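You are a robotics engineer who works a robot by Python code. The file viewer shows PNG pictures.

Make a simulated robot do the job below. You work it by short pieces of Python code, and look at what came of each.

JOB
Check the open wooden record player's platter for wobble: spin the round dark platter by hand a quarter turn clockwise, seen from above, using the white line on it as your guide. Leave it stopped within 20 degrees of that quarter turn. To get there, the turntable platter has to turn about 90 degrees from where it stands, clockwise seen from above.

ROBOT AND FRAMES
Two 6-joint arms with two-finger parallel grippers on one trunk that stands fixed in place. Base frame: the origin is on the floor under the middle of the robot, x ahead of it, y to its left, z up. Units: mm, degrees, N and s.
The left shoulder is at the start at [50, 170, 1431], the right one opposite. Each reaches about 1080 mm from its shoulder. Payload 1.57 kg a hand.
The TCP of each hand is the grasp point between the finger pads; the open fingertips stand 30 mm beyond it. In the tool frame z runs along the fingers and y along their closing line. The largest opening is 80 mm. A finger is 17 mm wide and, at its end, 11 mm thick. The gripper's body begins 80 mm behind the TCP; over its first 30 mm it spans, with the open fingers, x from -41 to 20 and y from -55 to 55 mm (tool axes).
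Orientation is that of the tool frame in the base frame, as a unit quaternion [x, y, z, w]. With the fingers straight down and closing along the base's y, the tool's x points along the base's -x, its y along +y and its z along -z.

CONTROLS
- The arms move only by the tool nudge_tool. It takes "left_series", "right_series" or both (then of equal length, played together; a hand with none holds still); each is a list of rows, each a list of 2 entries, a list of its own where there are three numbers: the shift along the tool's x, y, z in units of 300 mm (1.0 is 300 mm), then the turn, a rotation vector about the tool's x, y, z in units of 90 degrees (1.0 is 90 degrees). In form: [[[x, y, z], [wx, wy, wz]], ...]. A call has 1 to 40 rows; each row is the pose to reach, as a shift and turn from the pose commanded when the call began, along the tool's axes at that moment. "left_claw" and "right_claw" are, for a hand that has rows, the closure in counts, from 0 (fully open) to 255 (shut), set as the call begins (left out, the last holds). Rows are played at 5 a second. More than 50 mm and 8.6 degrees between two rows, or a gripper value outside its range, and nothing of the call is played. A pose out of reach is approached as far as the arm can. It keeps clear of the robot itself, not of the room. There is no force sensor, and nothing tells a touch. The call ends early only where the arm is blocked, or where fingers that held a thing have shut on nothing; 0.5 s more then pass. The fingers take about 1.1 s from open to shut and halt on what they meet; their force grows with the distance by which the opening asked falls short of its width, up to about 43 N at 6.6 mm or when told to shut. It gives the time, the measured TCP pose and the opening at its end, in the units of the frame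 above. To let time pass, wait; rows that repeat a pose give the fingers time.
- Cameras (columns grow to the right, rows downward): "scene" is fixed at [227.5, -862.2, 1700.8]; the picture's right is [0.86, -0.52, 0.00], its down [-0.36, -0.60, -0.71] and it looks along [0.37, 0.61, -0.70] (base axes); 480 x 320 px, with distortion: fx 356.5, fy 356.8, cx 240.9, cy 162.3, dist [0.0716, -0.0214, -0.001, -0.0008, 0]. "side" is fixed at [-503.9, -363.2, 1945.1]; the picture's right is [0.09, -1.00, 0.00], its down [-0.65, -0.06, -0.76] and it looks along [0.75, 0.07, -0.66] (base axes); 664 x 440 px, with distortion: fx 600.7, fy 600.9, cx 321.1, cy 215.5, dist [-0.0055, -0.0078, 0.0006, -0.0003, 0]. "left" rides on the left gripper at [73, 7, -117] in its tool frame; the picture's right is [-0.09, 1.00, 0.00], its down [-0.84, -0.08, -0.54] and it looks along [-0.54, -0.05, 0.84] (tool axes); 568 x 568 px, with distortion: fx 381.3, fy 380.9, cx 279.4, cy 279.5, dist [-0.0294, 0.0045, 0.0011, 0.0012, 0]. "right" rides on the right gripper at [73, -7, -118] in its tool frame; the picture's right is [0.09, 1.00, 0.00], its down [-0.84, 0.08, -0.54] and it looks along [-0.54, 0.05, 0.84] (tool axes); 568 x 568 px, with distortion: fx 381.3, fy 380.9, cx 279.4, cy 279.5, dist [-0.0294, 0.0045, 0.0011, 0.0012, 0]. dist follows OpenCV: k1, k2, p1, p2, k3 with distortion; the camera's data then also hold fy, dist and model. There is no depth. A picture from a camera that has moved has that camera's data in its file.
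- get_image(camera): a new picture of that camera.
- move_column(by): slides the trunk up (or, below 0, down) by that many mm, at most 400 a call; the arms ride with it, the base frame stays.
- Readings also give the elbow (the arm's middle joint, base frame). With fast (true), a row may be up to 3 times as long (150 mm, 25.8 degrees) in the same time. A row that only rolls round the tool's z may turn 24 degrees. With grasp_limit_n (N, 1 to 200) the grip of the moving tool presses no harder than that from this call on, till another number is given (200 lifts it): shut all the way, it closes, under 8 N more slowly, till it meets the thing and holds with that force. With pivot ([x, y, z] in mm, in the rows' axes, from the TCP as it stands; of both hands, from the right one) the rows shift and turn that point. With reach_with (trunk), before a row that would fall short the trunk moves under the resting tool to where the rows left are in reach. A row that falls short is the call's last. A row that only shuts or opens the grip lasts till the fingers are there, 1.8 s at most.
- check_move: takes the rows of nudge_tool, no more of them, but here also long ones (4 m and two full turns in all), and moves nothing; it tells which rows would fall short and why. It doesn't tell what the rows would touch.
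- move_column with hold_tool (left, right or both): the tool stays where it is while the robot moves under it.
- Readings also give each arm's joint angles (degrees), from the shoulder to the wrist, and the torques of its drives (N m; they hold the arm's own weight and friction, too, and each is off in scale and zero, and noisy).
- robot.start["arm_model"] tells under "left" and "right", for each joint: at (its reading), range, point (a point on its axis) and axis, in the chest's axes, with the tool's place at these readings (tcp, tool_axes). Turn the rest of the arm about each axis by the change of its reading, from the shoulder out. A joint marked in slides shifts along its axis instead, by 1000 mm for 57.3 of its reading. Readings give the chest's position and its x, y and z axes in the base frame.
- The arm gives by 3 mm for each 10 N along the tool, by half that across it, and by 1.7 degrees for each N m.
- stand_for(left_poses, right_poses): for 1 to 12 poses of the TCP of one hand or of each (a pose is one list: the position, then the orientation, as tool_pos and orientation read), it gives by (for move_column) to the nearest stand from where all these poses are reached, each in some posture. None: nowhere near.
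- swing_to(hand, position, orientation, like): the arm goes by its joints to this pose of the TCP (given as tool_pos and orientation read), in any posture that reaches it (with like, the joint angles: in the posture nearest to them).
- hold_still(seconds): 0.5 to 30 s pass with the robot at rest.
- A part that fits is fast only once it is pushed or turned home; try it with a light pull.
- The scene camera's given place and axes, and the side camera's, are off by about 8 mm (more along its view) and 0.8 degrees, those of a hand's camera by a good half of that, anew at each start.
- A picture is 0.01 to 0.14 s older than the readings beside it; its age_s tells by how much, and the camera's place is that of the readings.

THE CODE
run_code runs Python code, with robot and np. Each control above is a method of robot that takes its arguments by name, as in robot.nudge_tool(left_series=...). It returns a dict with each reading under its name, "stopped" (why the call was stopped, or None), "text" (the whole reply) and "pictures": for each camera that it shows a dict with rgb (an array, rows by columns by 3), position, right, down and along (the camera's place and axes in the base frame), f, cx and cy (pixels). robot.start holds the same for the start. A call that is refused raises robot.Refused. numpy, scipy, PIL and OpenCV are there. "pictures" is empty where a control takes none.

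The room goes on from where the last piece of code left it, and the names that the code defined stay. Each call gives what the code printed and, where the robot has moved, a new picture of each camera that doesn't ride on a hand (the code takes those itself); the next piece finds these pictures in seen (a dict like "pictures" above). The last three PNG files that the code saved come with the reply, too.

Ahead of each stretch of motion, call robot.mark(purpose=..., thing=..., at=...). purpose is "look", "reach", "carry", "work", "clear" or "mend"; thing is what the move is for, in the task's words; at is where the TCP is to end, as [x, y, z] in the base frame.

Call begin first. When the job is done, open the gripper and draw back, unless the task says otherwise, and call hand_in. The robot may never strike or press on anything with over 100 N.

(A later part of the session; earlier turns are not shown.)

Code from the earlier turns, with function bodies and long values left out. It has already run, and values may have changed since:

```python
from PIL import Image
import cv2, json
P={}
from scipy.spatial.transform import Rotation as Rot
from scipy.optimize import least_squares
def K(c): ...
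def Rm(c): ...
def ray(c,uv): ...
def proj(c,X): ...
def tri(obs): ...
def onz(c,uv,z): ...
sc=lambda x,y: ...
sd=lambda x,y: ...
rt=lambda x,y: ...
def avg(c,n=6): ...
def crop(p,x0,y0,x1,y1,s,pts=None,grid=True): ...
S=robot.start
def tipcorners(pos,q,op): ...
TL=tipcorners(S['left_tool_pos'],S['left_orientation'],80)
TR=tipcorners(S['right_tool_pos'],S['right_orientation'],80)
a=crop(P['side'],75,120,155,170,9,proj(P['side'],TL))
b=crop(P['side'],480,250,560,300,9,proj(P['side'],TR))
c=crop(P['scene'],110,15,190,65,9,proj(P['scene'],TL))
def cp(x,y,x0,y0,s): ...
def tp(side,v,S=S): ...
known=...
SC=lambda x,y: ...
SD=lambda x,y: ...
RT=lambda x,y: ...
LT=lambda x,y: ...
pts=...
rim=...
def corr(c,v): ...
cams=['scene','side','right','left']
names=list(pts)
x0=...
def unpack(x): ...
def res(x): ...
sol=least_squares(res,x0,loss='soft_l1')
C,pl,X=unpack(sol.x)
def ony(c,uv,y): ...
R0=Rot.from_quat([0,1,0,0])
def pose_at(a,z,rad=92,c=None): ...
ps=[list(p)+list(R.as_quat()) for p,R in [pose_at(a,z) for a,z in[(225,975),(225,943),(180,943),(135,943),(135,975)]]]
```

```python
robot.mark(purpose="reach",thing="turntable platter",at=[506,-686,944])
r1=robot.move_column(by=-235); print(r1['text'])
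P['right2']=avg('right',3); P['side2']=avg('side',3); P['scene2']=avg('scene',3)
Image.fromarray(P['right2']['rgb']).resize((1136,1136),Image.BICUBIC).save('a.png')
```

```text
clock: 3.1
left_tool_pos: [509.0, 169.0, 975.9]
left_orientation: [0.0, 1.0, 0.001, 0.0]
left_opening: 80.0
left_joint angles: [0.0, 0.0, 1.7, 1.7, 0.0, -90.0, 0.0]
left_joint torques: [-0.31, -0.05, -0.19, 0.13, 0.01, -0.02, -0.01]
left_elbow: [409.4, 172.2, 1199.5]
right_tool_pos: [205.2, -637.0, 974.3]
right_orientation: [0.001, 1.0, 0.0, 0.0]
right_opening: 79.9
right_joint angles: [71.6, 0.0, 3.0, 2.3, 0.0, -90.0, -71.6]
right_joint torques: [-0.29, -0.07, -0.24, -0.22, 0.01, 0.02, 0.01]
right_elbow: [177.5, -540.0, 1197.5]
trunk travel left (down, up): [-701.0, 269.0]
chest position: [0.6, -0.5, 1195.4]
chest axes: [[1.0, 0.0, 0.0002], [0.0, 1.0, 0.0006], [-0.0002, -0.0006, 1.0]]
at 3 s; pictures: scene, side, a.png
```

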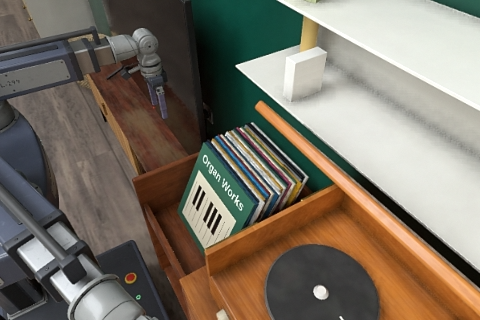

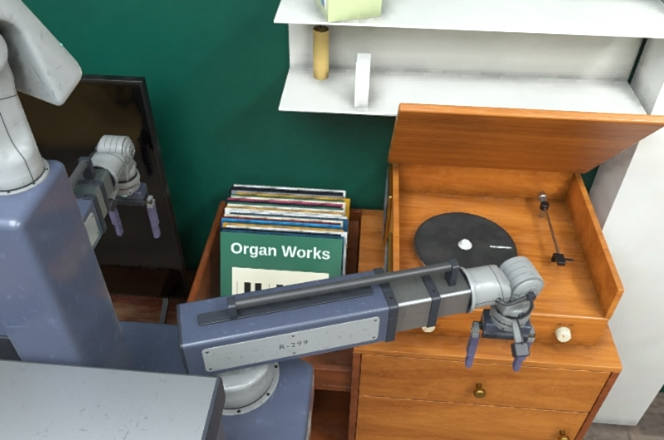

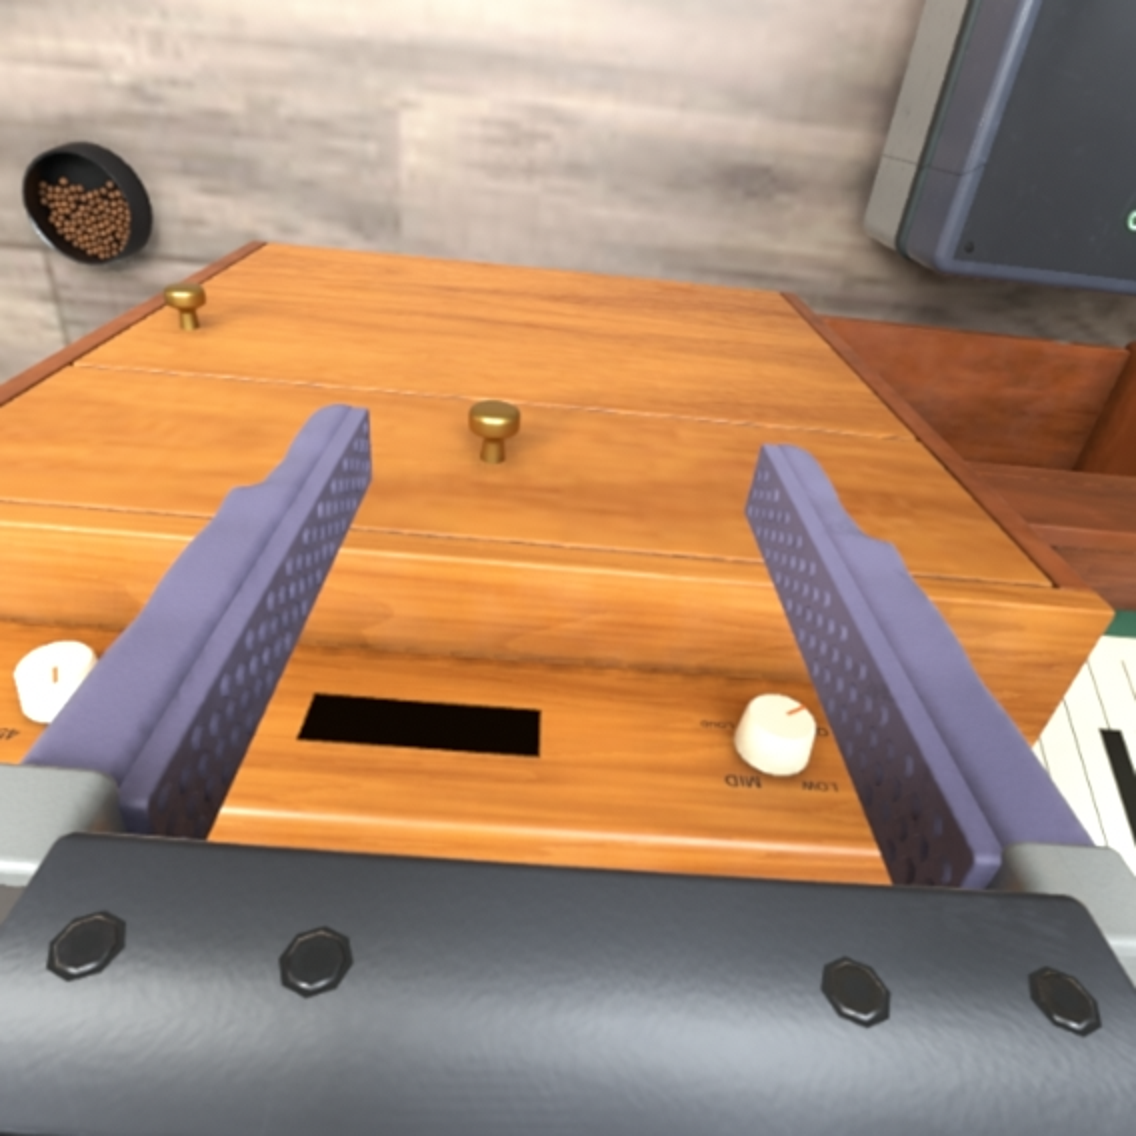

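```python
R2=lambda x,y:('right2',cp(x,y,0,0,2))
pts['d1'].append(R2(540,756));pts['d2'].append(R2(298,739));pts['d3'].append(R2(541,710));pts['d4'].append(R2(315,694));pts['lk'].append(R2(776,734));pts['cl'].append(R2(1112,604))
extra=['right2']
def unpack(x):
    C={c:corr(P[c],x[6*i:6*i+6]) for i,c in enumerate(cams)}
    for e in extra: C[e]=corr(P[e],x[12:18])
    return C,x[24:28],dict(zip(names,x[28:].reshape(-1,3)))
sol=least_squares(res,sol.x,loss='soft_l1'); C,pl,X=unpack(sol.x)
print(sol.cost,sol.x[:24].reshape(4,6)); print('platter',pl,np.sqrt(np.diag(np.linalg.inv(sol.jac.T@sol.jac)))[24:28])
print('lid top',X['lid'],'lid low',ony(C['side'],(388,162),X['lid'][1]),'lid top under',ony(C['side'],(399,111),X['lid'][1]))
print('tonearm',onz(C['side'],(558,260),925),onz(C['side'],(544,203),925))
def rows_from(p0,Ra,poses):
    return [[list(map(float,Ra.inv().apply(p-p0)/300)),list(map(float,(Ra.inv()*R).as_rotvec(degrees=True)/90))] for p,R in poses]
def smooth(n):
    t=np.arange(1,n+1)/n; return t*t*(3-2*t)
p0=np.array(r1['right_tool_pos']);Ra=Rot.from_quat(r1['right_orientation'])
pA,RA=pose_at(225,p0[2],95)
poses=[(p0+(pA-p0)*s,Rot.from_euler('z',45*s,degrees=True)*R0) for s in smooth(13)]
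rowsA=rows_from(p0,Ra,poses)
print(pA,robot.check_move(right_series=rowsA+rows_from(p0,Ra,[pose_at(225-90*s,p0[2],95) for s in smooth(20)]))['text'])
Image.fromarray(crop(P['side2'],370,90,664,400,4)).save('a.png')
Image.fromarray(crop(P['scene2'],0,10,200,140,6)).save('b.png')
```

```text
30.96517242193717 [[-2.89 -4.08 17.09 -0.07  0.27 -0.27]
 [-0.4   5.41 -3.02  0.46 -0.28 -0.17]
 [ 0.51  0.81  6.03  0.49  0.37  0.14]
 [ 0.18 -1.69  2.75 -0.1   0.02 -0.18]]
platter [ 571.48 -621.87  917.85  122.51] [2.64 1.18 2.49 0.68]
lid top [ 517.99 -427.53 1331.73] lid low [ 787.3  -427.53  997.87] lid top under [ 535.22 -427.53 1308.04]
tonearm [ 532.11 -835.64  925.  ] [ 742.52 -842.19  925.  ]
[ 504.3  -689.04  974.3 ] every row is in reach
at 3 s; pictures: scene, side, a.png, b.png
```

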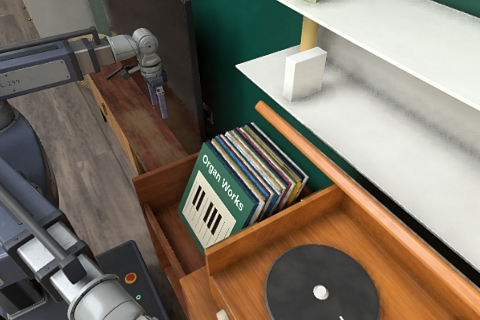

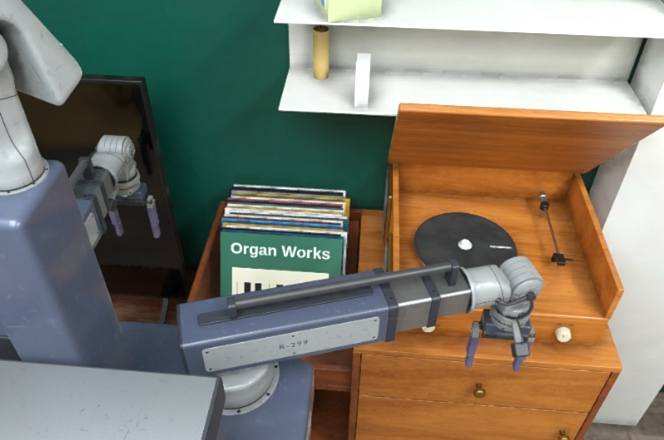

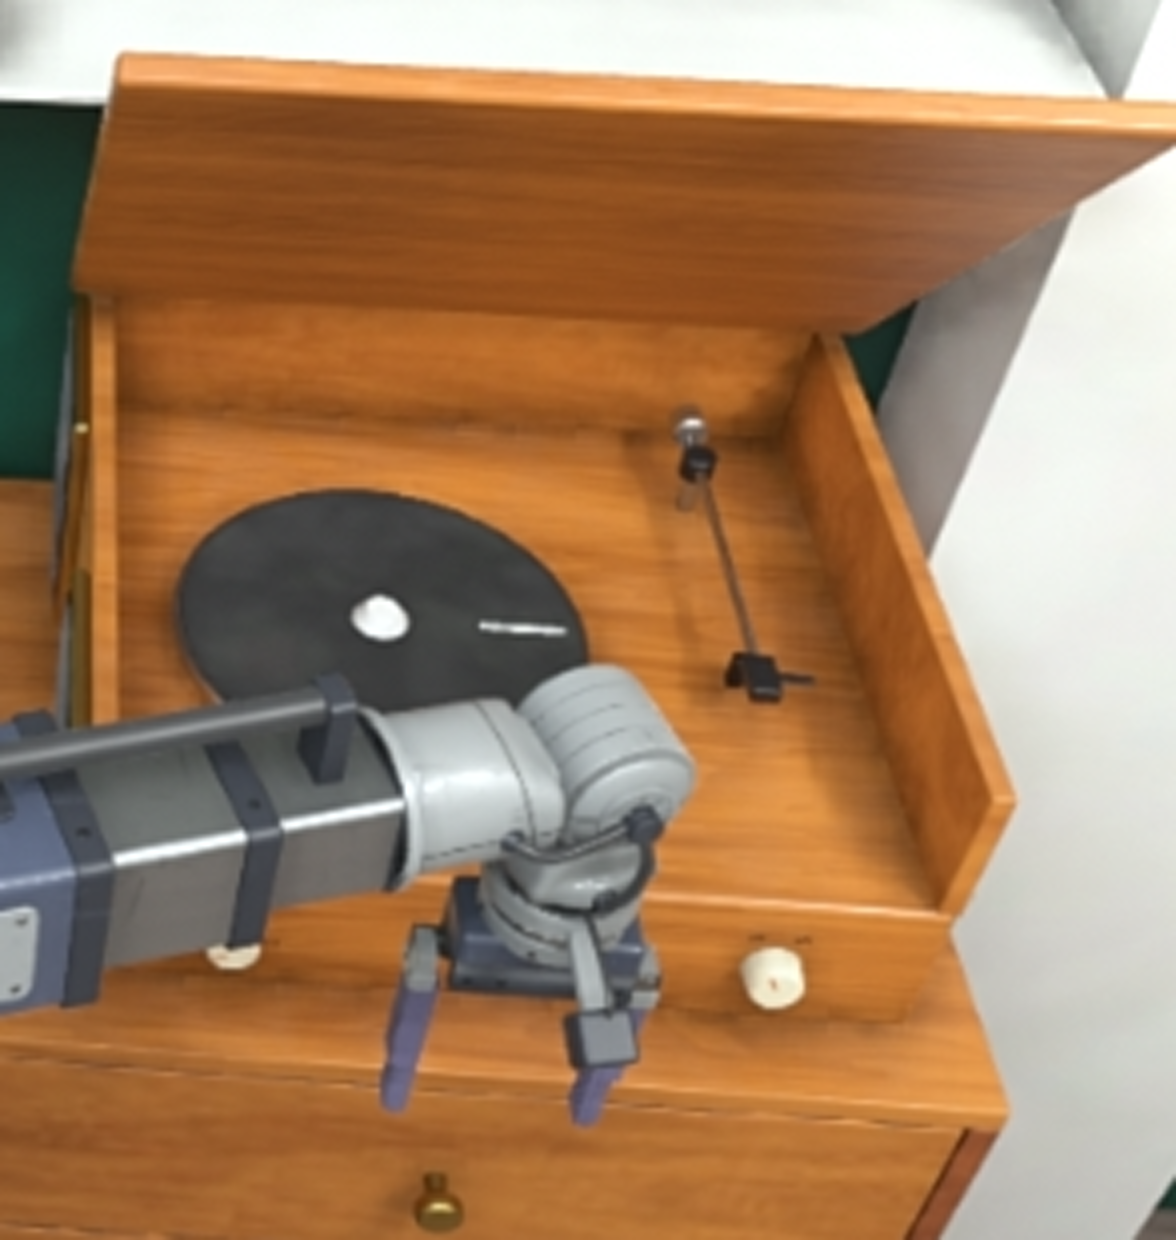

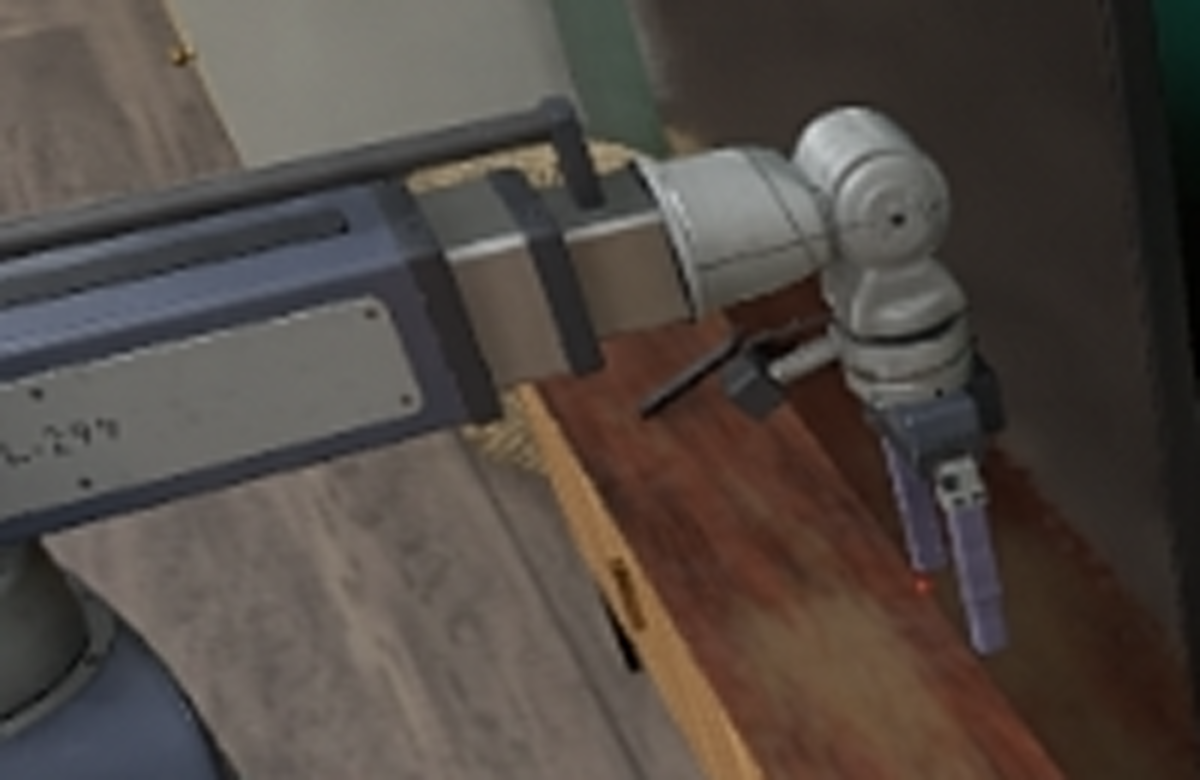

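```python
robot.mark(purpose="reach",thing="turntable platter",at=[float(pA[0]),float(pA[1]),945])
r2=robot.nudge_tool(right_series=rowsA,right_claw=255); print(r2['text'])
P['right3']=avg('right',3); P['side3']=avg('side',3); P['scene3']=avg('scene',3)
Image.fromarray(P['right3']['rgb']).resize((1136,1136),Image.BICUBIC).save('a.png')
T=tipcorners(r2['right_tool_pos'],r2['right_orientation'],0)
Image.fromarray(crop(P['side3'],400,190,560,310,8,proj(C['side'],T))).save('b.png')
```

```text
clock: 6.2
left_tool_pos: [509.4, 168.9, 975.7]
left_orientation: [0.0, 1.0, 0.001, 0.0]
left_opening: 80.0
left_joint angles: [0.0, 0.0, 1.7, 1.7, 0.0, -90.0, 0.0]
left_joint torques: [-0.04, -0.04, 0.0, 0.04, 0.01, -0.02, -0.01]
left_elbow: [409.4, 172.2, 1199.5]
right_tool_pos: [504.5, -688.5, 974.8]
right_orientation: [-0.385, 0.923, 0.001, -0.001]
right_opening: 0.0
right_joint angles: [48.8, 0.0, 8.6, 7.9, 0.0, -90.0, -94.1]
right_joint torques: [-0.09, -0.06, 0.42, 0.21, 0.05, 0.1, 0.04]
right_elbow: [436.6, -612.5, 1199.9]
right joints allow a turn about the tool's z of: [260.0, -70.0]
trunk travel left (down, up): [-701.0, 269.0]
chest position: [1.0, -0.6, 1195.4]
chest axes: [[1.0, 0.0, -0.0002], [0.0, 1.0, 0.0007], [0.0002, -0.0007, 1.0]]
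at 6 s; pictures: scene, side, a.png, b.png
```

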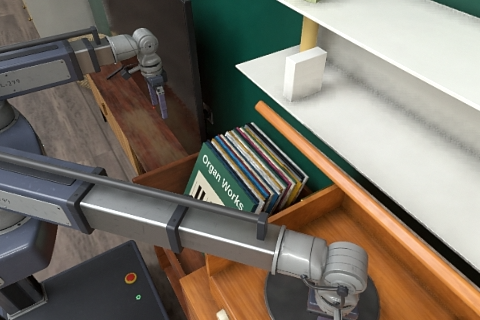

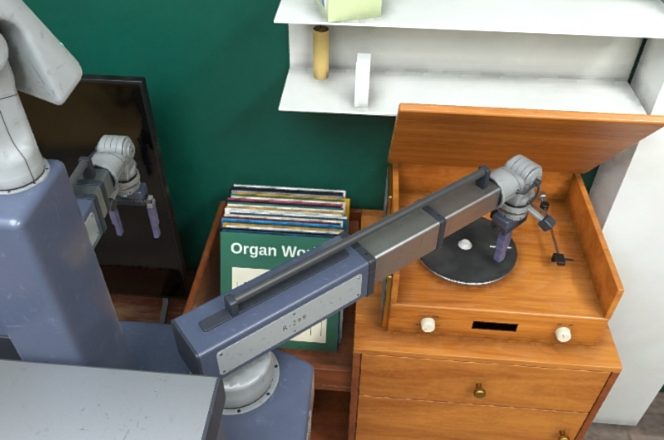

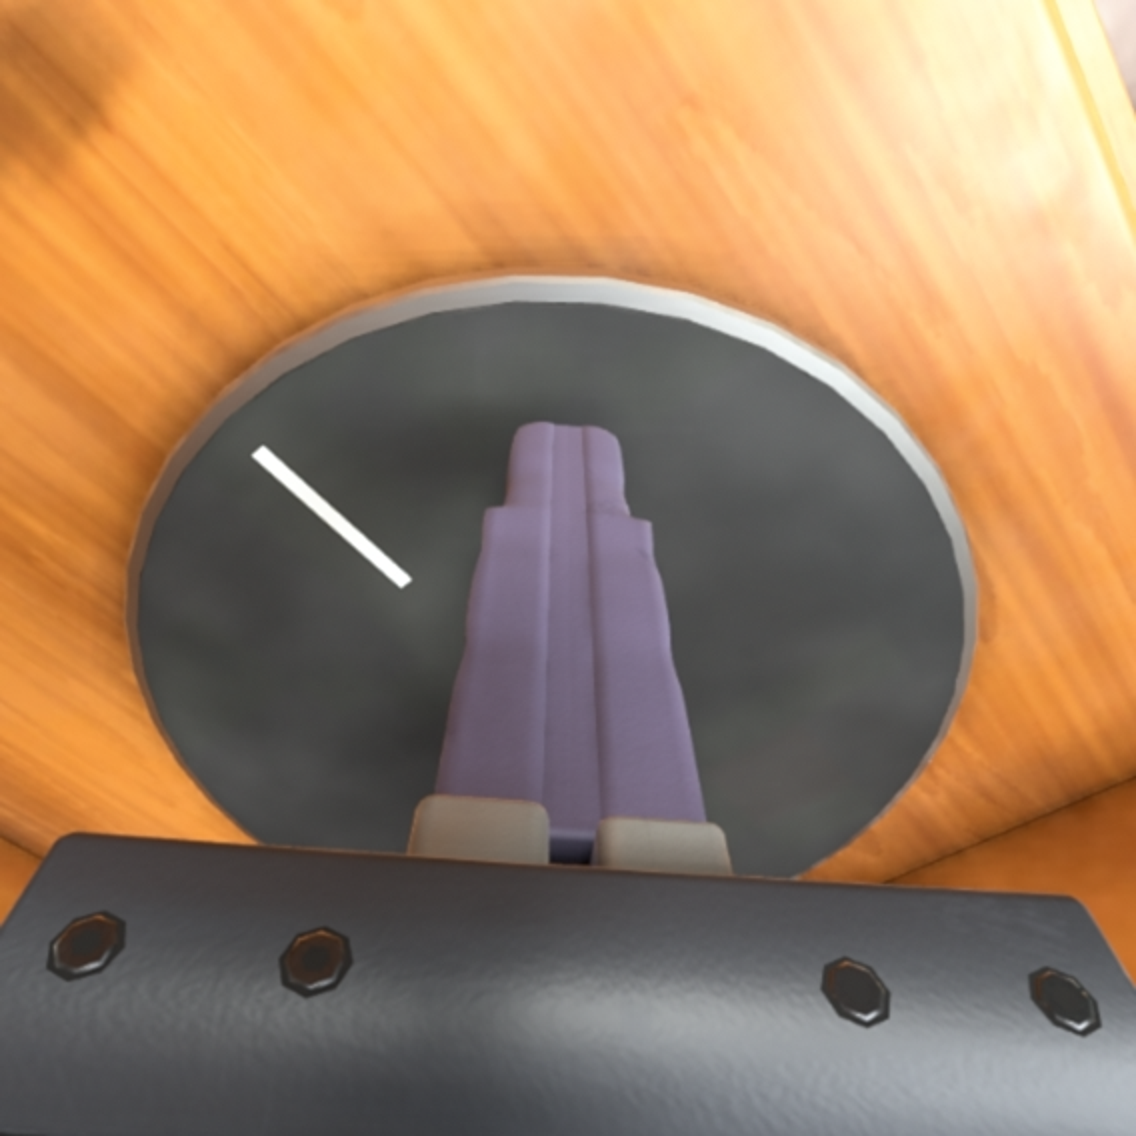

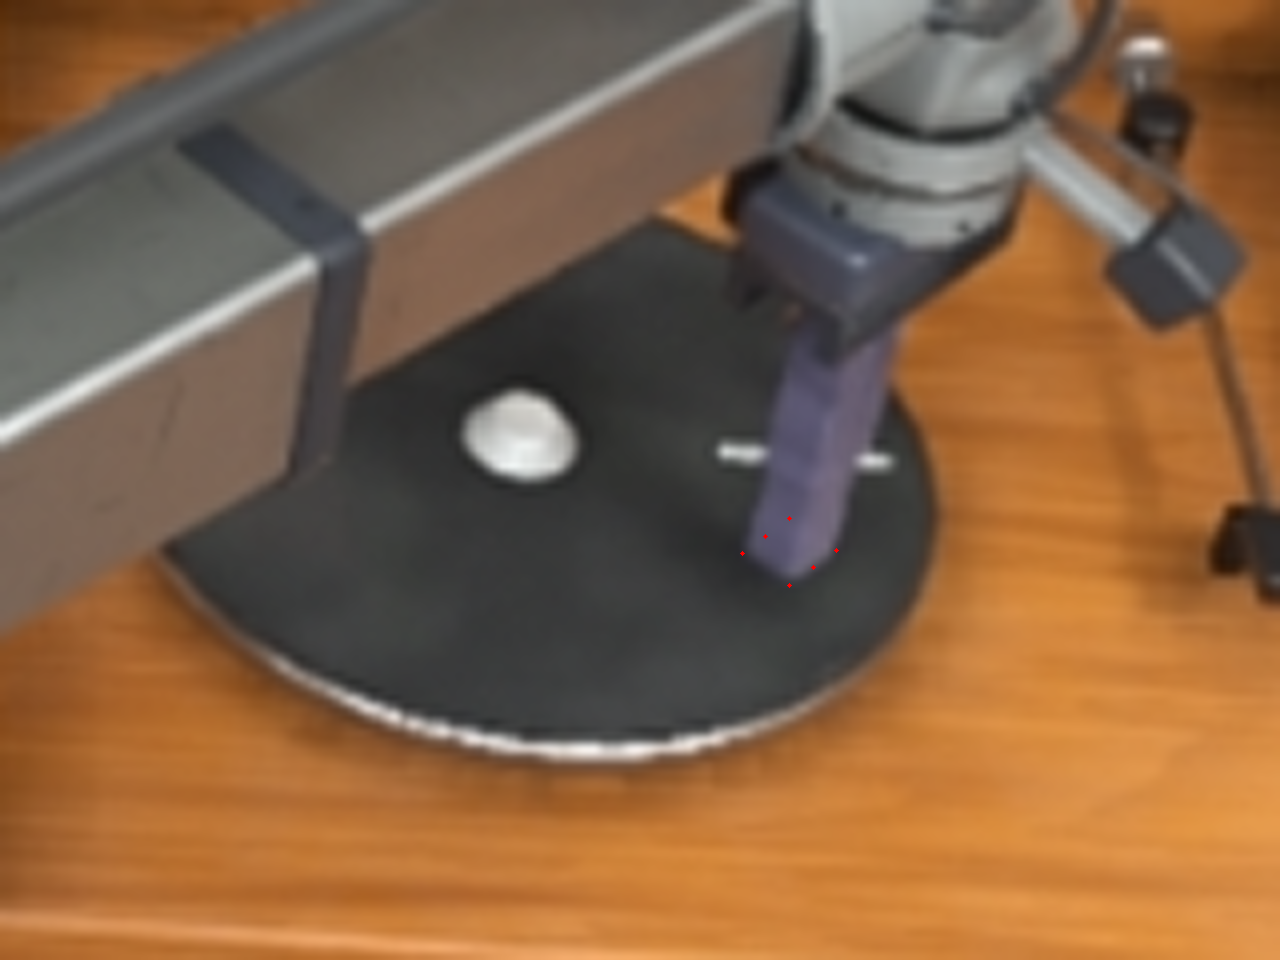

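```python
R3=lambda x,y:('right3',cp(x,y,0,0,2))
extra.append('right3')
pts['li'].append(R3(407,584));pts['lo'].append(R3(257,450))
rim['right3']=[cp(x,y,0,0,2) for x,y in[(560,302),(690,322),(770,352),(890,440),(952,560),(962,650),(915,775),(830,855),(430,311),(350,338),(225,425),(155,520),(138,610),(160,720),(235,825)]]
known.append(('side',cp(792,579,400,190,8),tp('right',[7.5,9.5,30],r2)))
known.append(('right',cp(568,425,0,0,2),tp('right',[8.5,0,30])))
sol=least_squares(res,sol.x,loss='soft_l1'); C,pl,X=unpack(sol.x)
print(sol.cost,sol.x[:24].reshape(4,6)); print('platter',pl,np.sqrt(np.diag(np.linalg.inv(sol.jac.T@sol.jac)))[24:28])
for c in rim: print(c,np.array([np.linalg.norm(onz(C[c],uv,pl[2])[:2]-pl[:2]) for uv in rim[c]]))
print(X['li'],X['lo'],[np.degrees(np.arctan2(*(X[n][:2]-pl[:2])[::-1])) for n in('li','lo')])
for n in('li','lo'): print([(c,proj(C[c],X[n])[0]-uv) for c,uv in pts[n]])
def circ(Q):
    s=least_squares(lambda v:np.linalg.norm(Q[:,:2]-v[:2],axis=1)-v[2],[570,-620,120]); return s.x,np.std(s.fun)
print(circ(np.array([onz(C['right3'],uv,pl[2]) for uv in rim['right3']])))
```

```text
42.51107319929409 [[-3.65 -2.96 22.66 -0.11  0.41 -0.62]
 [ 5.91  1.38 -1.05  0.68  0.   -0.22]
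 [-0.35  1.56  5.57  0.21  0.02  0.44]
 [ 0.2  -1.31  2.79 -0.24  0.03 -0.22]]
platter [ 566.   -618.27  920.37  120.63] [0.64 0.6  0.98 0.38]
scene [122.66 121.74 119.91 119.84 122.75 121.03 118.59 118.57 119.54 121.68]
side [121.48 119.48 123.88 123.3  120.83 120.57 120.68 119.93 121.38]
right [123.03 121.31 119.77 120.28 122.2  120.94 119.91 119.81 120.13 121.84 122.35 121.55]
right3 [120.19 120.06 120.1  120.1  118.98 119.81 120.88 120.42 120.92 120.53 119.36 120.19 119.58 119.81 121.24]
[ 566.38 -677.94  920.45] [ 566.37 -728.71  920.7 ] [np.float64(-89.62929393058427), np.float64(-89.80781299204249)]
[('scene', array([ 0.09, -0.27])), ('side', array([0.05, 0.53])), ('right', array([-0.18, -0.45])), ('right3', array([-0.02,  0.11]))]
[('side', array([-0.51,  0.48])), ('right', array([ 0.41, -0.04])), ('right3', array([-0.13, -0.07]))]
(array([ 566.23, -618.09,  120.27]), np.float64(0.5617216521929891))
at 6 s; pictures: none, as the robot has not moved
```

```python
robot.mark(purpose="reach",thing="turntable platter",at=[504.5,-688.5,948])
r3=robot.move_column(by=-27); print(r3['text'])
P['right4']=avg('right',3)
Image.fromarray(P['right4']['rgb']).resize((1136,1136),Image.BICUBIC).save('a.png')
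def line_ends(p):
    im=p['rgb'].astype(int); m=((im.min(2)>190)).astype(np.uint8)
    n,lab,st,cen=cv2.connectedComponentsWithStats(m); best=None
    for i in range(1,n):
        if not 60<st[i,4]<2500: continue
        k=(lab==i).astype(np.uint8); ring=(cv2.dilate(k,np.ones((11,11)))-cv2.dilate(k,np.ones((7,7))))>0
        dark=(im[ring].max(1)<135).mean()
        if dark>.8 and (best is None or st[i,4]>best[0]): best=(st[i,4],i)
    if best is None: return None
    ys,xs=np.nonzero(lab==best[1]); Q=np.c_[xs,ys].astype(float); m0=Q.mean(0); u,s,vt=np.linalg.svd(Q-m0,full_matrices=False); t=(Q-m0)@vt[0]
    e=[m0+vt[0]*t.min(),m0+vt[0]*t.max()]; return sorted(e,key=lambda q:q[1])
hc=lambda p:corr(p,sol.x[12:18])
e3=line_ends(P['right3']);e4=line_ends(P['right4']);print(e3,e4)
for k,e in(('right3',e3),('right4',e4)): print([onz(hc(P[k]),uv,pl[2]) for uv in e])
# real descent of the camera, by the picture alone
W=np.array([onz(hc(P['right3']),uv,pl[2]) for uv in e3])
def f(v):
    c=dict(hc(P['right3'])); c['position']=c['position']+v; return np.r_[(proj(c,W)-np.array(e4)).ravel()/.3,v[:2]/.5]
print('camera shift',least_squares(f,[0,0,-25]).x)
```

```text
clock: 7.3
left_tool_pos: [507.2, 171.1, 955.1]
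left_orientation: [0.0, 1.0, 0.0, 0.001]
left_opening: 80.0
left_joint angles: [-0.1, 0.0, 1.7, 1.7, 0.0, -90.0, 0.1]
left_joint torques: [-0.41, -0.04, -0.22, 0.18, 0.0, -0.03, 0.01]
left_elbow: [408.6, 170.1, 1174.5]
right_tool_pos: [502.7, -687.5, 955.9]
right_orientation: [-0.384, 0.923, 0.001, -0.001]
right_opening: 2.9
right_joint angles: [48.8, 0.0, 8.6, 8.0, 0.0, -90.1, -94.0]
right_joint torques: [-0.96, -0.08, 2.03, 1.47, 0.15, 0.82, 0.12]
right_elbow: [438.1, -611.1, 1175.7]
trunk travel left (down, up): [-680.0, 290.0]
chest position: [-1.8, 2.7, 1174.5]
chest axes: [[1.0, 0.0, 0.0015], [0.0, 1.0, -0.0015], [-0.0015, 0.0015, 1.0]]
stopped: the arm was blocked; the commanded pose is now the measured one
[array([128.03, 224.72]), array([202.84, 291.31])] [array([117.02, 238.8 ]), array([196.45, 311.69])]
[array([ 566.62, -728.7 ,  920.37]), array([ 566.34, -678.3 ,  920.37])]
[array([ 562.92, -730.09,  920.37]), array([ 564.78, -679.6 ,  920.37])]
camera shift [  0.34  -0.01 -16.69]
at 7 s; pictures: scene, side, a.png
```

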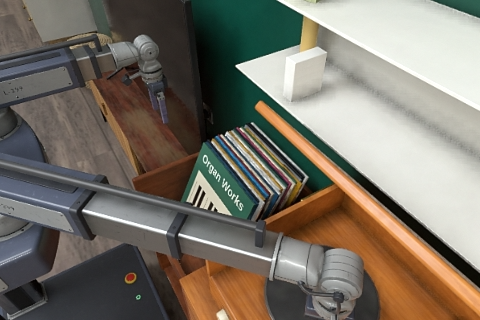

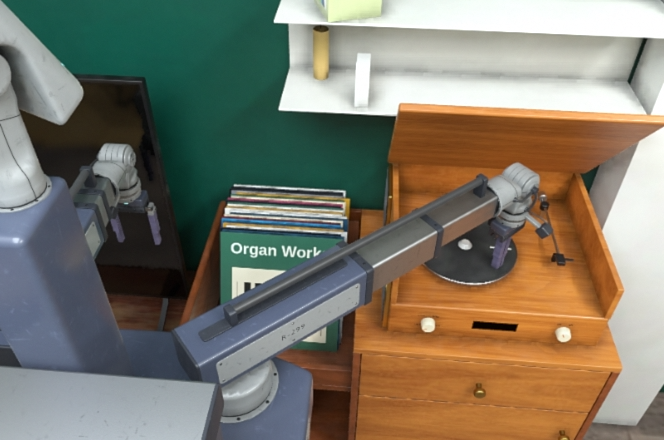

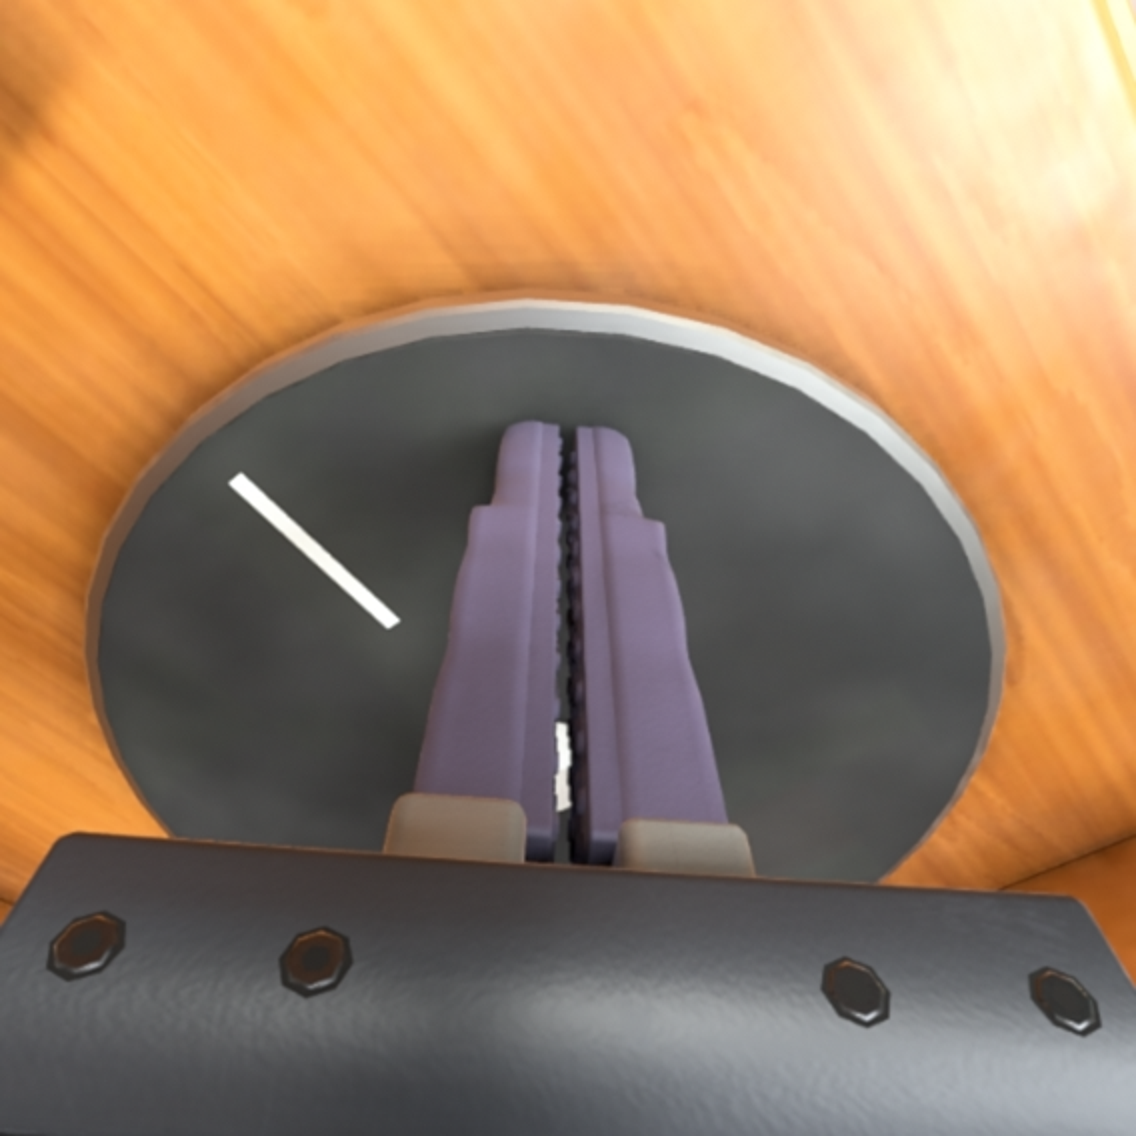

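```python
from scipy.ndimage import map_coordinates
def rim_pts(p,z=None,cen=None):
    c=hc(p); z=pl[2] if z is None else z; cen=pl[:2] if cen is None else cen
    g=p['rgb'].astype(float)[...,0]; out=[]
    a0=np.degrees(np.arctan2(*(c['position'][:2]-cen)[::-1]))
    for a in np.radians(a0+np.arange(-100,101,4)):
        rr=np.arange(114,128,.1); Q=np.c_[cen[0]+rr*np.cos(a),cen[1]+rr*np.sin(a),np.full(len(rr),z)]
        uv=proj(c,Q); v=map_coordinates(g,[uv[:,1],uv[:,0]],order=1)
        b=np.median(v[:15]); i=np.argmax(v>b+18)
        if i>5: out.append(uv[i])
    return out
for k in('right3','right4'):
    uvs=rim_pts(P[k]); Q=np.array([onz(hc(P[k]),uv,pl[2]) for uv in uvs]); cc,sd_=circ(Q); h=hc(P[k])['position'][2]-pl[2]
    print(k,len(uvs),cc,sd_,'cam height',h,'if r=120.3:',h*120.3/cc[2])
P['side4']=avg('side',4);P['scene4']=avg('scene',4);P['left4']=avg('left',1)
for i in range(3):
    r=robot.get_image(camera='right'); print(r['text'])
T=tipcorners(r3['right_tool_pos'],r3['right_orientation'],2.9)
Image.fromarray(crop(P['side4'],400,190,560,310,8,proj(C['side'],T))).save('a.png')
Image.fromarray(crop(P['right4'],220,180,350,280,8)).save('b.png')
Image.fromarray(crop(P['side4'],0,0,664,440,2)).save('c.png')
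```

```text
right3 51 [ 565.75 -618.76  119.6 ] 0.14721911676217095 cam height 166.9946348598835 if r=120.3: 167.9684599356073
right4 51 [ 566.7  -619.67  120.59] 0.14830119218850055 cam height 149.19077098182993 if r=120.3: 148.8321607295351
taken
taken
taken
at 7 s; pictures: a.png, b.png, c.png
```

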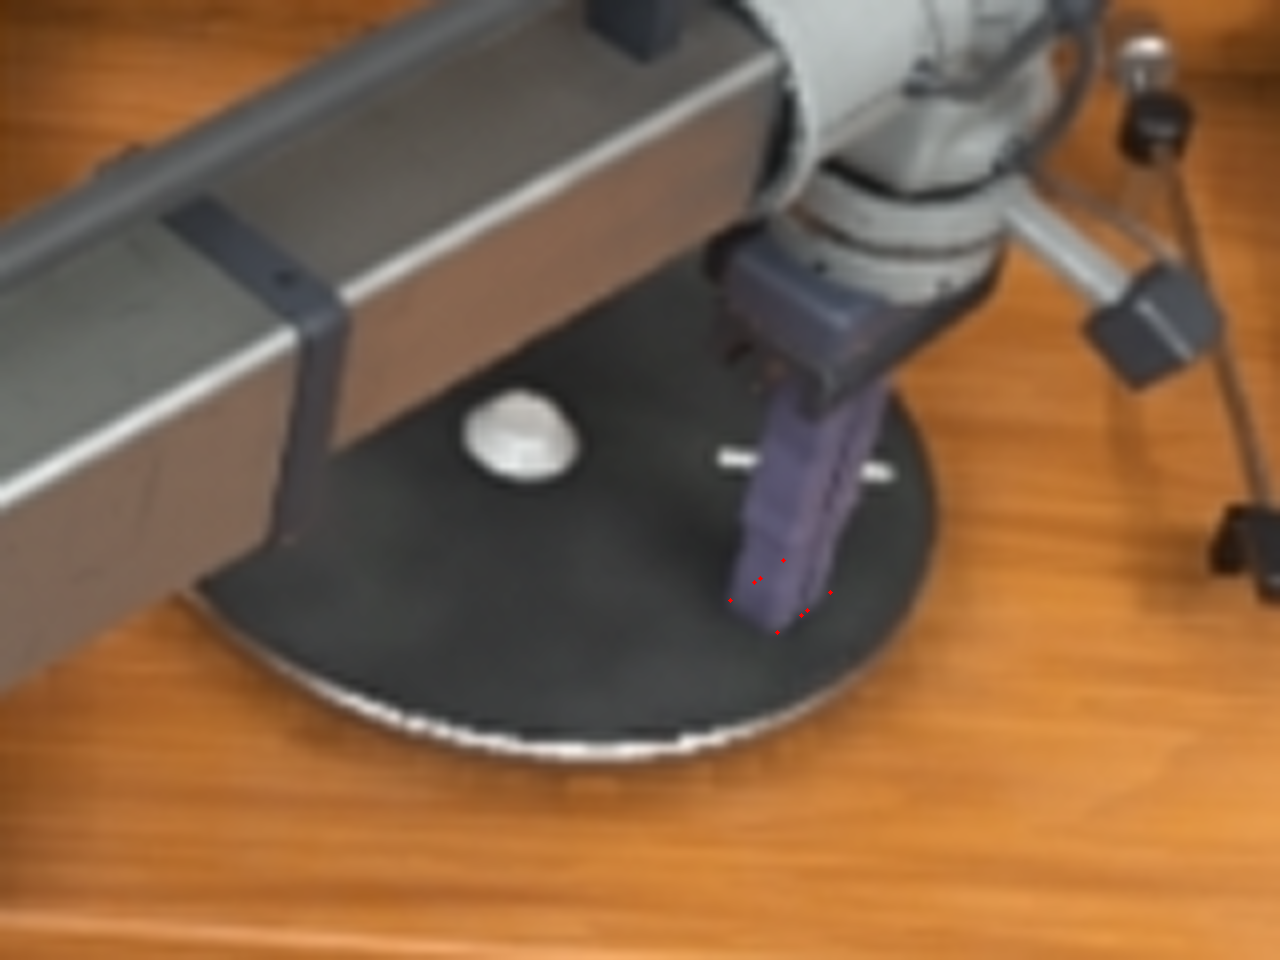

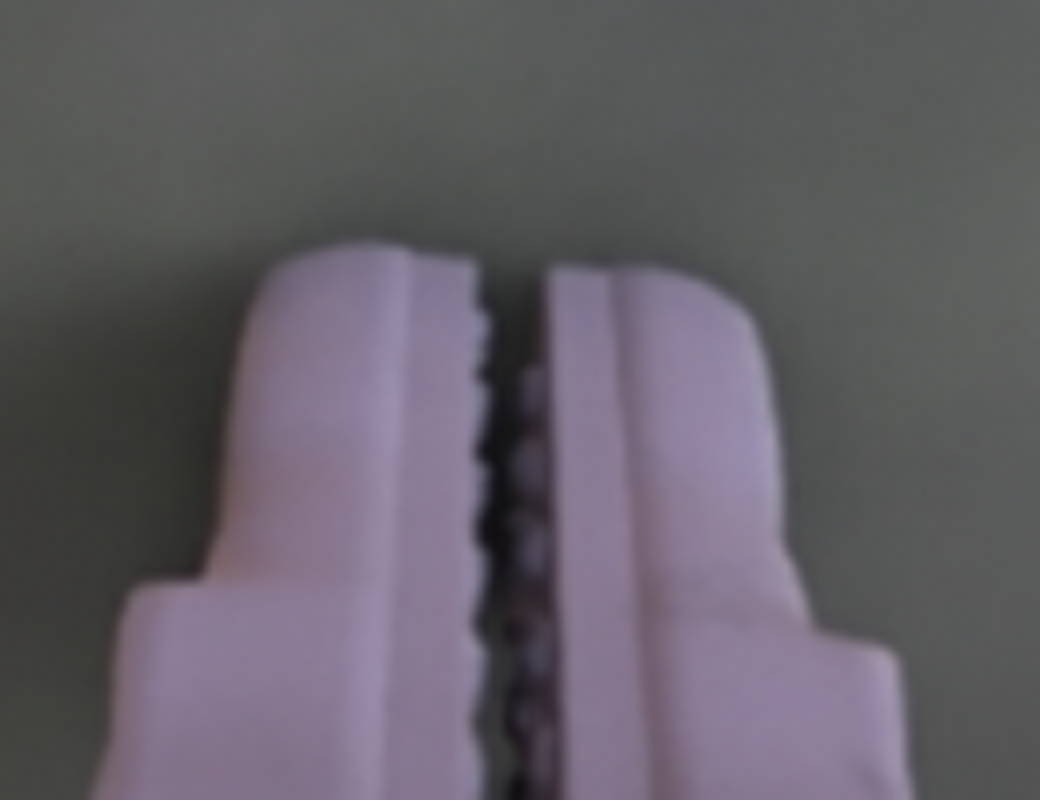

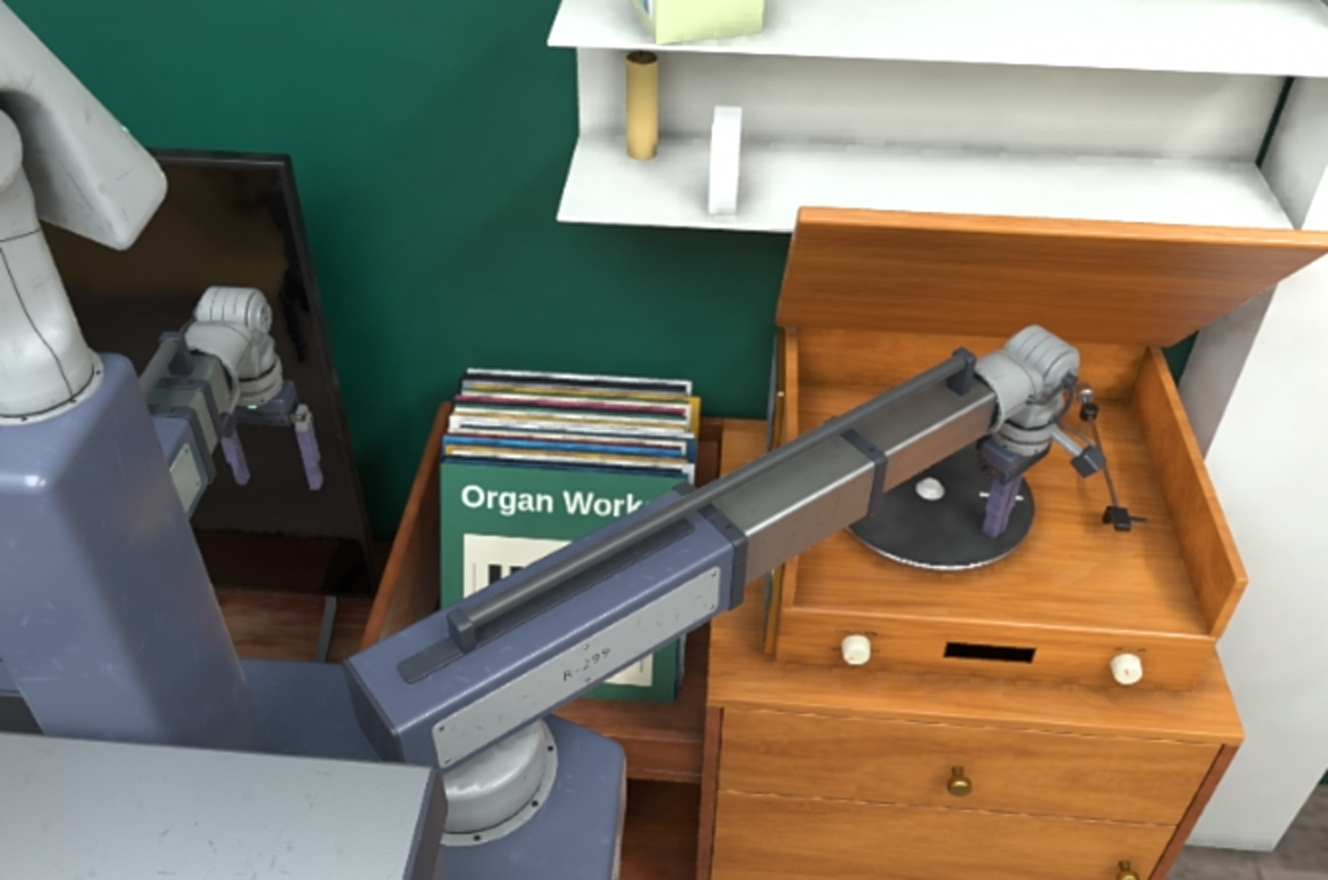

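```python
robot.mark(purpose="mend",thing="turntable platter",at=[503.5,-688,956])
r4=robot.move_column(by=1.3); print(r4['text'])
P['right5']=avg('right',3)
Image.fromarray(P['right5']['rgb']).resize((1136,1136),Image.BICUBIC).save('a.png')
for k in('right5',):
    uvs=rim_pts(P[k]); Q=np.array([onz(hc(P[k]),uv,pl[2]) for uv in uvs]); cc,sd_=circ(Q); h=hc(P[k])['position'][2]-pl[2]
    print(k,len(uvs),cc,sd_,'cam height',h,'if r=120.3:',h*120.3/cc[2],line_ends(P[k]))
```

```text
clock: 8.0
left_tool_pos: [508.3, 171.4, 956.4]
left_orientation: [0.0, 1.0, 0.0, 0.001]
left_opening: 80.0
left_joint angles: [0.0, 0.0, 1.7, 1.7, 0.0, -90.0, 0.0]
left_joint torques: [0.33, -0.04, 0.13, 0.17, 0.0, -0.03, -0.03]
left_elbow: [407.8, 172.3, 1176.0]
right_tool_pos: [503.2, -688.0, 955.9]
right_orientation: [-0.384, 0.923, -0.001, 0.0]
right_opening: 0.2
right_joint angles: [48.8, 0.0, 8.6, 7.9, 0.0, -90.0, -94.1]
right_joint torques: [-0.54, -0.06, 0.6, 0.36, 0.07, 0.21, 0.03]
right_elbow: [437.6, -609.9, 1175.4]
trunk travel left (down, up): [-682.0, 288.0]
chest position: [-0.5, 0.7, 1174.9]
chest axes: [[1.0, 0.0, 0.0009], [0.0, 1.0, -0.0007], [-0.0009, 0.0007, 1.0]]
right5 51 [ 566.74 -619.58  120.67] 0.15512725512360917 cam height 149.2892051207391 if r=120.3: 148.83455489558696 [array([115.12, 240.62]), array([196.32, 312.89])]
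at 8 s; pictures: scene, side, a.png
```

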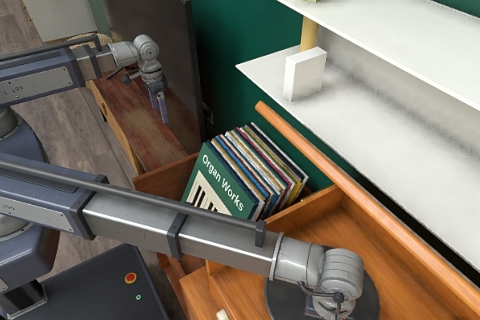

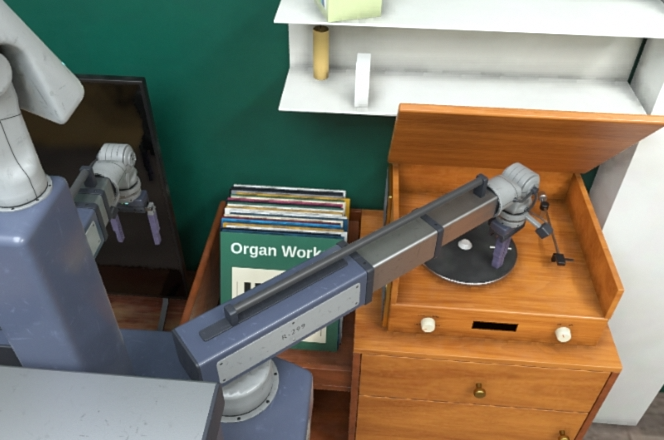

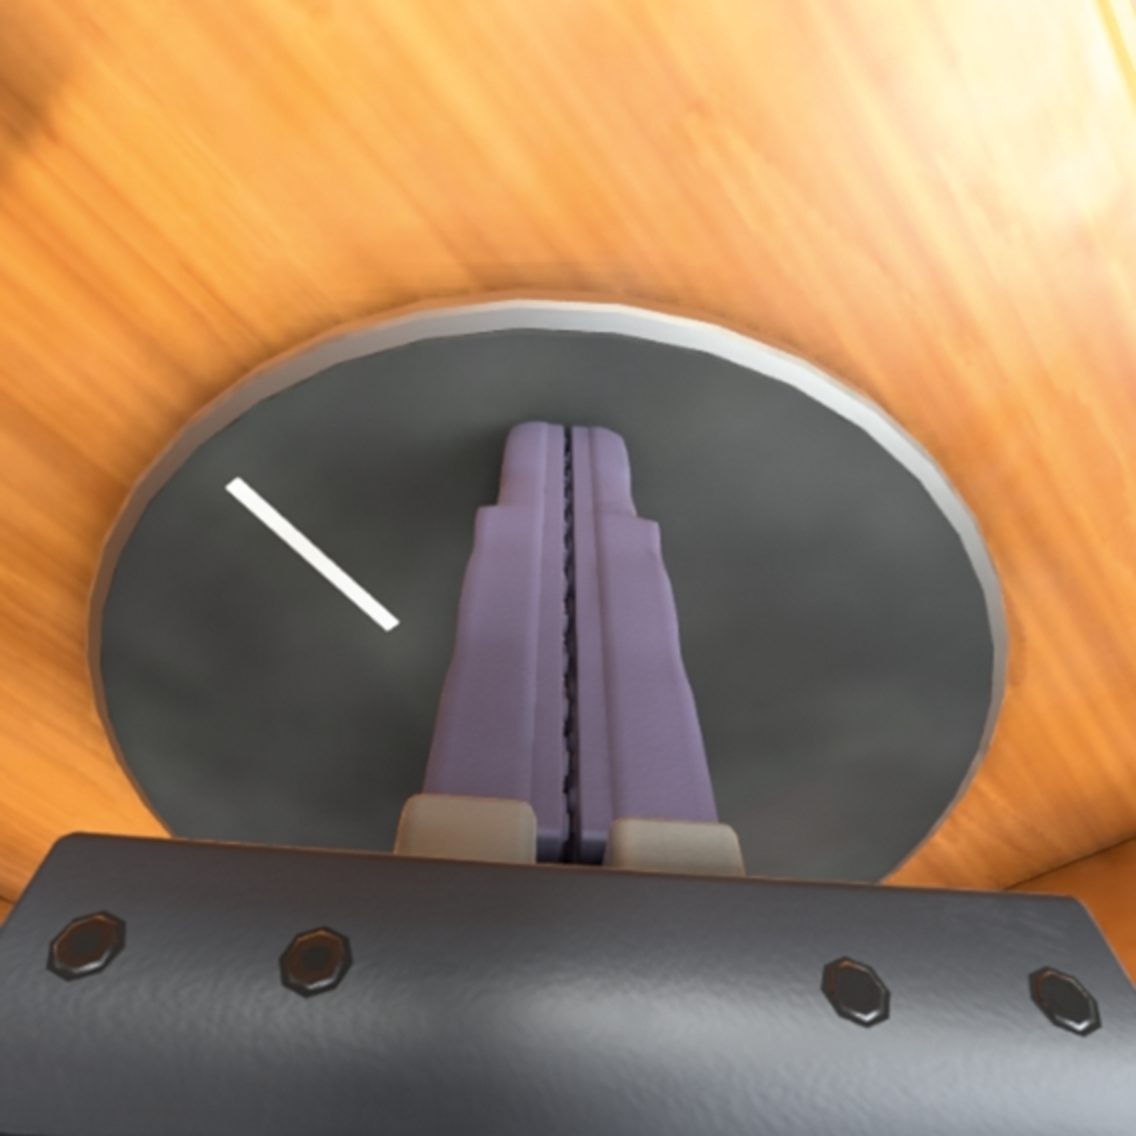

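```python
known=[k for k in known if k[0]!='right']
known+=[('right',cp(272,124,130,180,5),tp('right',[8.5,-40.4,29])),('right',cp(279,303,130,180,5),tp('right',[-8.5,-40.4,29])),
('right',cp(1256,212,130,180,5),tp('right',[8.5,40.4,29])),('right',cp(1214,378,130,180,5),tp('right',[-8.5,40.4,29]))]
for k in('right3','right4','right5'):
    rim[k]=rim_pts(P[k])[::5]
    if k not in extra: extra.append(k)
for w in (100,1,.2):
    s2=least_squares(lambda x:np.r_[res(x),[(x[26]-925.5)/w]*4],sol.x,loss='soft_l1'); C2,pl2,X2=unpack(s2.x)
    print(w,s2.cost,s2.x[12:18],pl2,circ(np.array([onz(C2['right5'],uv,pl2[2]) for uv in rim['right5']])))
```

```text
100 42.005325625855875 [-0.29  2.23  3.43  0.22  0.05  0.4 ] [ 566.46 -619.19  921.68  121.04] (array([ 566.94, -619.48,  121.29]), np.float64(0.1542102969911113))
1 48.17354839717615 [0.18 2.39 1.63 0.29 0.14 0.32] [ 565.54 -620.05  924.53  120.67] (array([ 565.75, -620.88,  120.45]), np.float64(0.13632693279026598))
0.2 49.474914036151134 [0.46 2.51 0.76 0.29 0.18 0.28] [ 565.16 -620.28  925.47  120.62] (array([ 565.35, -621.18,  120.35]), np.float64(0.1338291486845787))
at 8 s; pictures: none, as the robot has not moved
```

```python
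sol=s2; C,pl,X=unpack(sol.x); cen=np.array([565.4,-621.0])
a_start=np.degrees(np.arctan2(*(X['lo'][:2]-X['li'][:2])[::-1])); print('start angle',a_start)
r5=robot.move_column(by=1.0); print(r5['right_tool_pos'],r5['chest axes'],r5['right_opening'],r5['stopped'])
lean=r5['chest axes'][2][1]+0.0007
if lean>0.00025:
    p0=np.array(r5['right_tool_pos']); c3=np.r_[cen,p0[2]]
    yaw=(Rot.from_quat(r5['right_orientation'])*R0.inv()).as_euler('zyx',degrees=True)[0]; Ra=Rot.from_euler('z',yaw,degrees=True)*R0
    poses=[(c3+Rot.from_euler('z',-89.5*s,degrees=True).apply(p0-c3),Rot.from_euler('z',-89.5*s,degrees=True)*Ra) for s in smooth(22)]
    robot.mark(purpose="work",thing="turntable platter",at=[float(v) for v in poses[-1][0]])
    r6=robot.nudge_tool(right_series=rows_from(p0,Ra,poses)); print(poses[-1][0],r6['text'])
    P['right6']=avg('right',3)
    Image.fromarray(P['right6']['rgb']).resize((1136,1136),Image.BICUBIC).save('a.png')
    e=line_ends(P['right6']); W=[onz(hc(P['right6']),uv,pl[2]) for uv in e]
    print(e,W,[np.degrees(np.arctan2(*(w[:2]-cen)[::-1])) for w in W])
```

```text
start angle -90.36466089114661
[503.8, -689.9, 956.3] [[1.0, 0.0, -0.0002], [0.0, 1.0, 0.0007], [0.0002, -0.0007, 1.0]] 0.0 None
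at 9 s; pictures: scene, side
```

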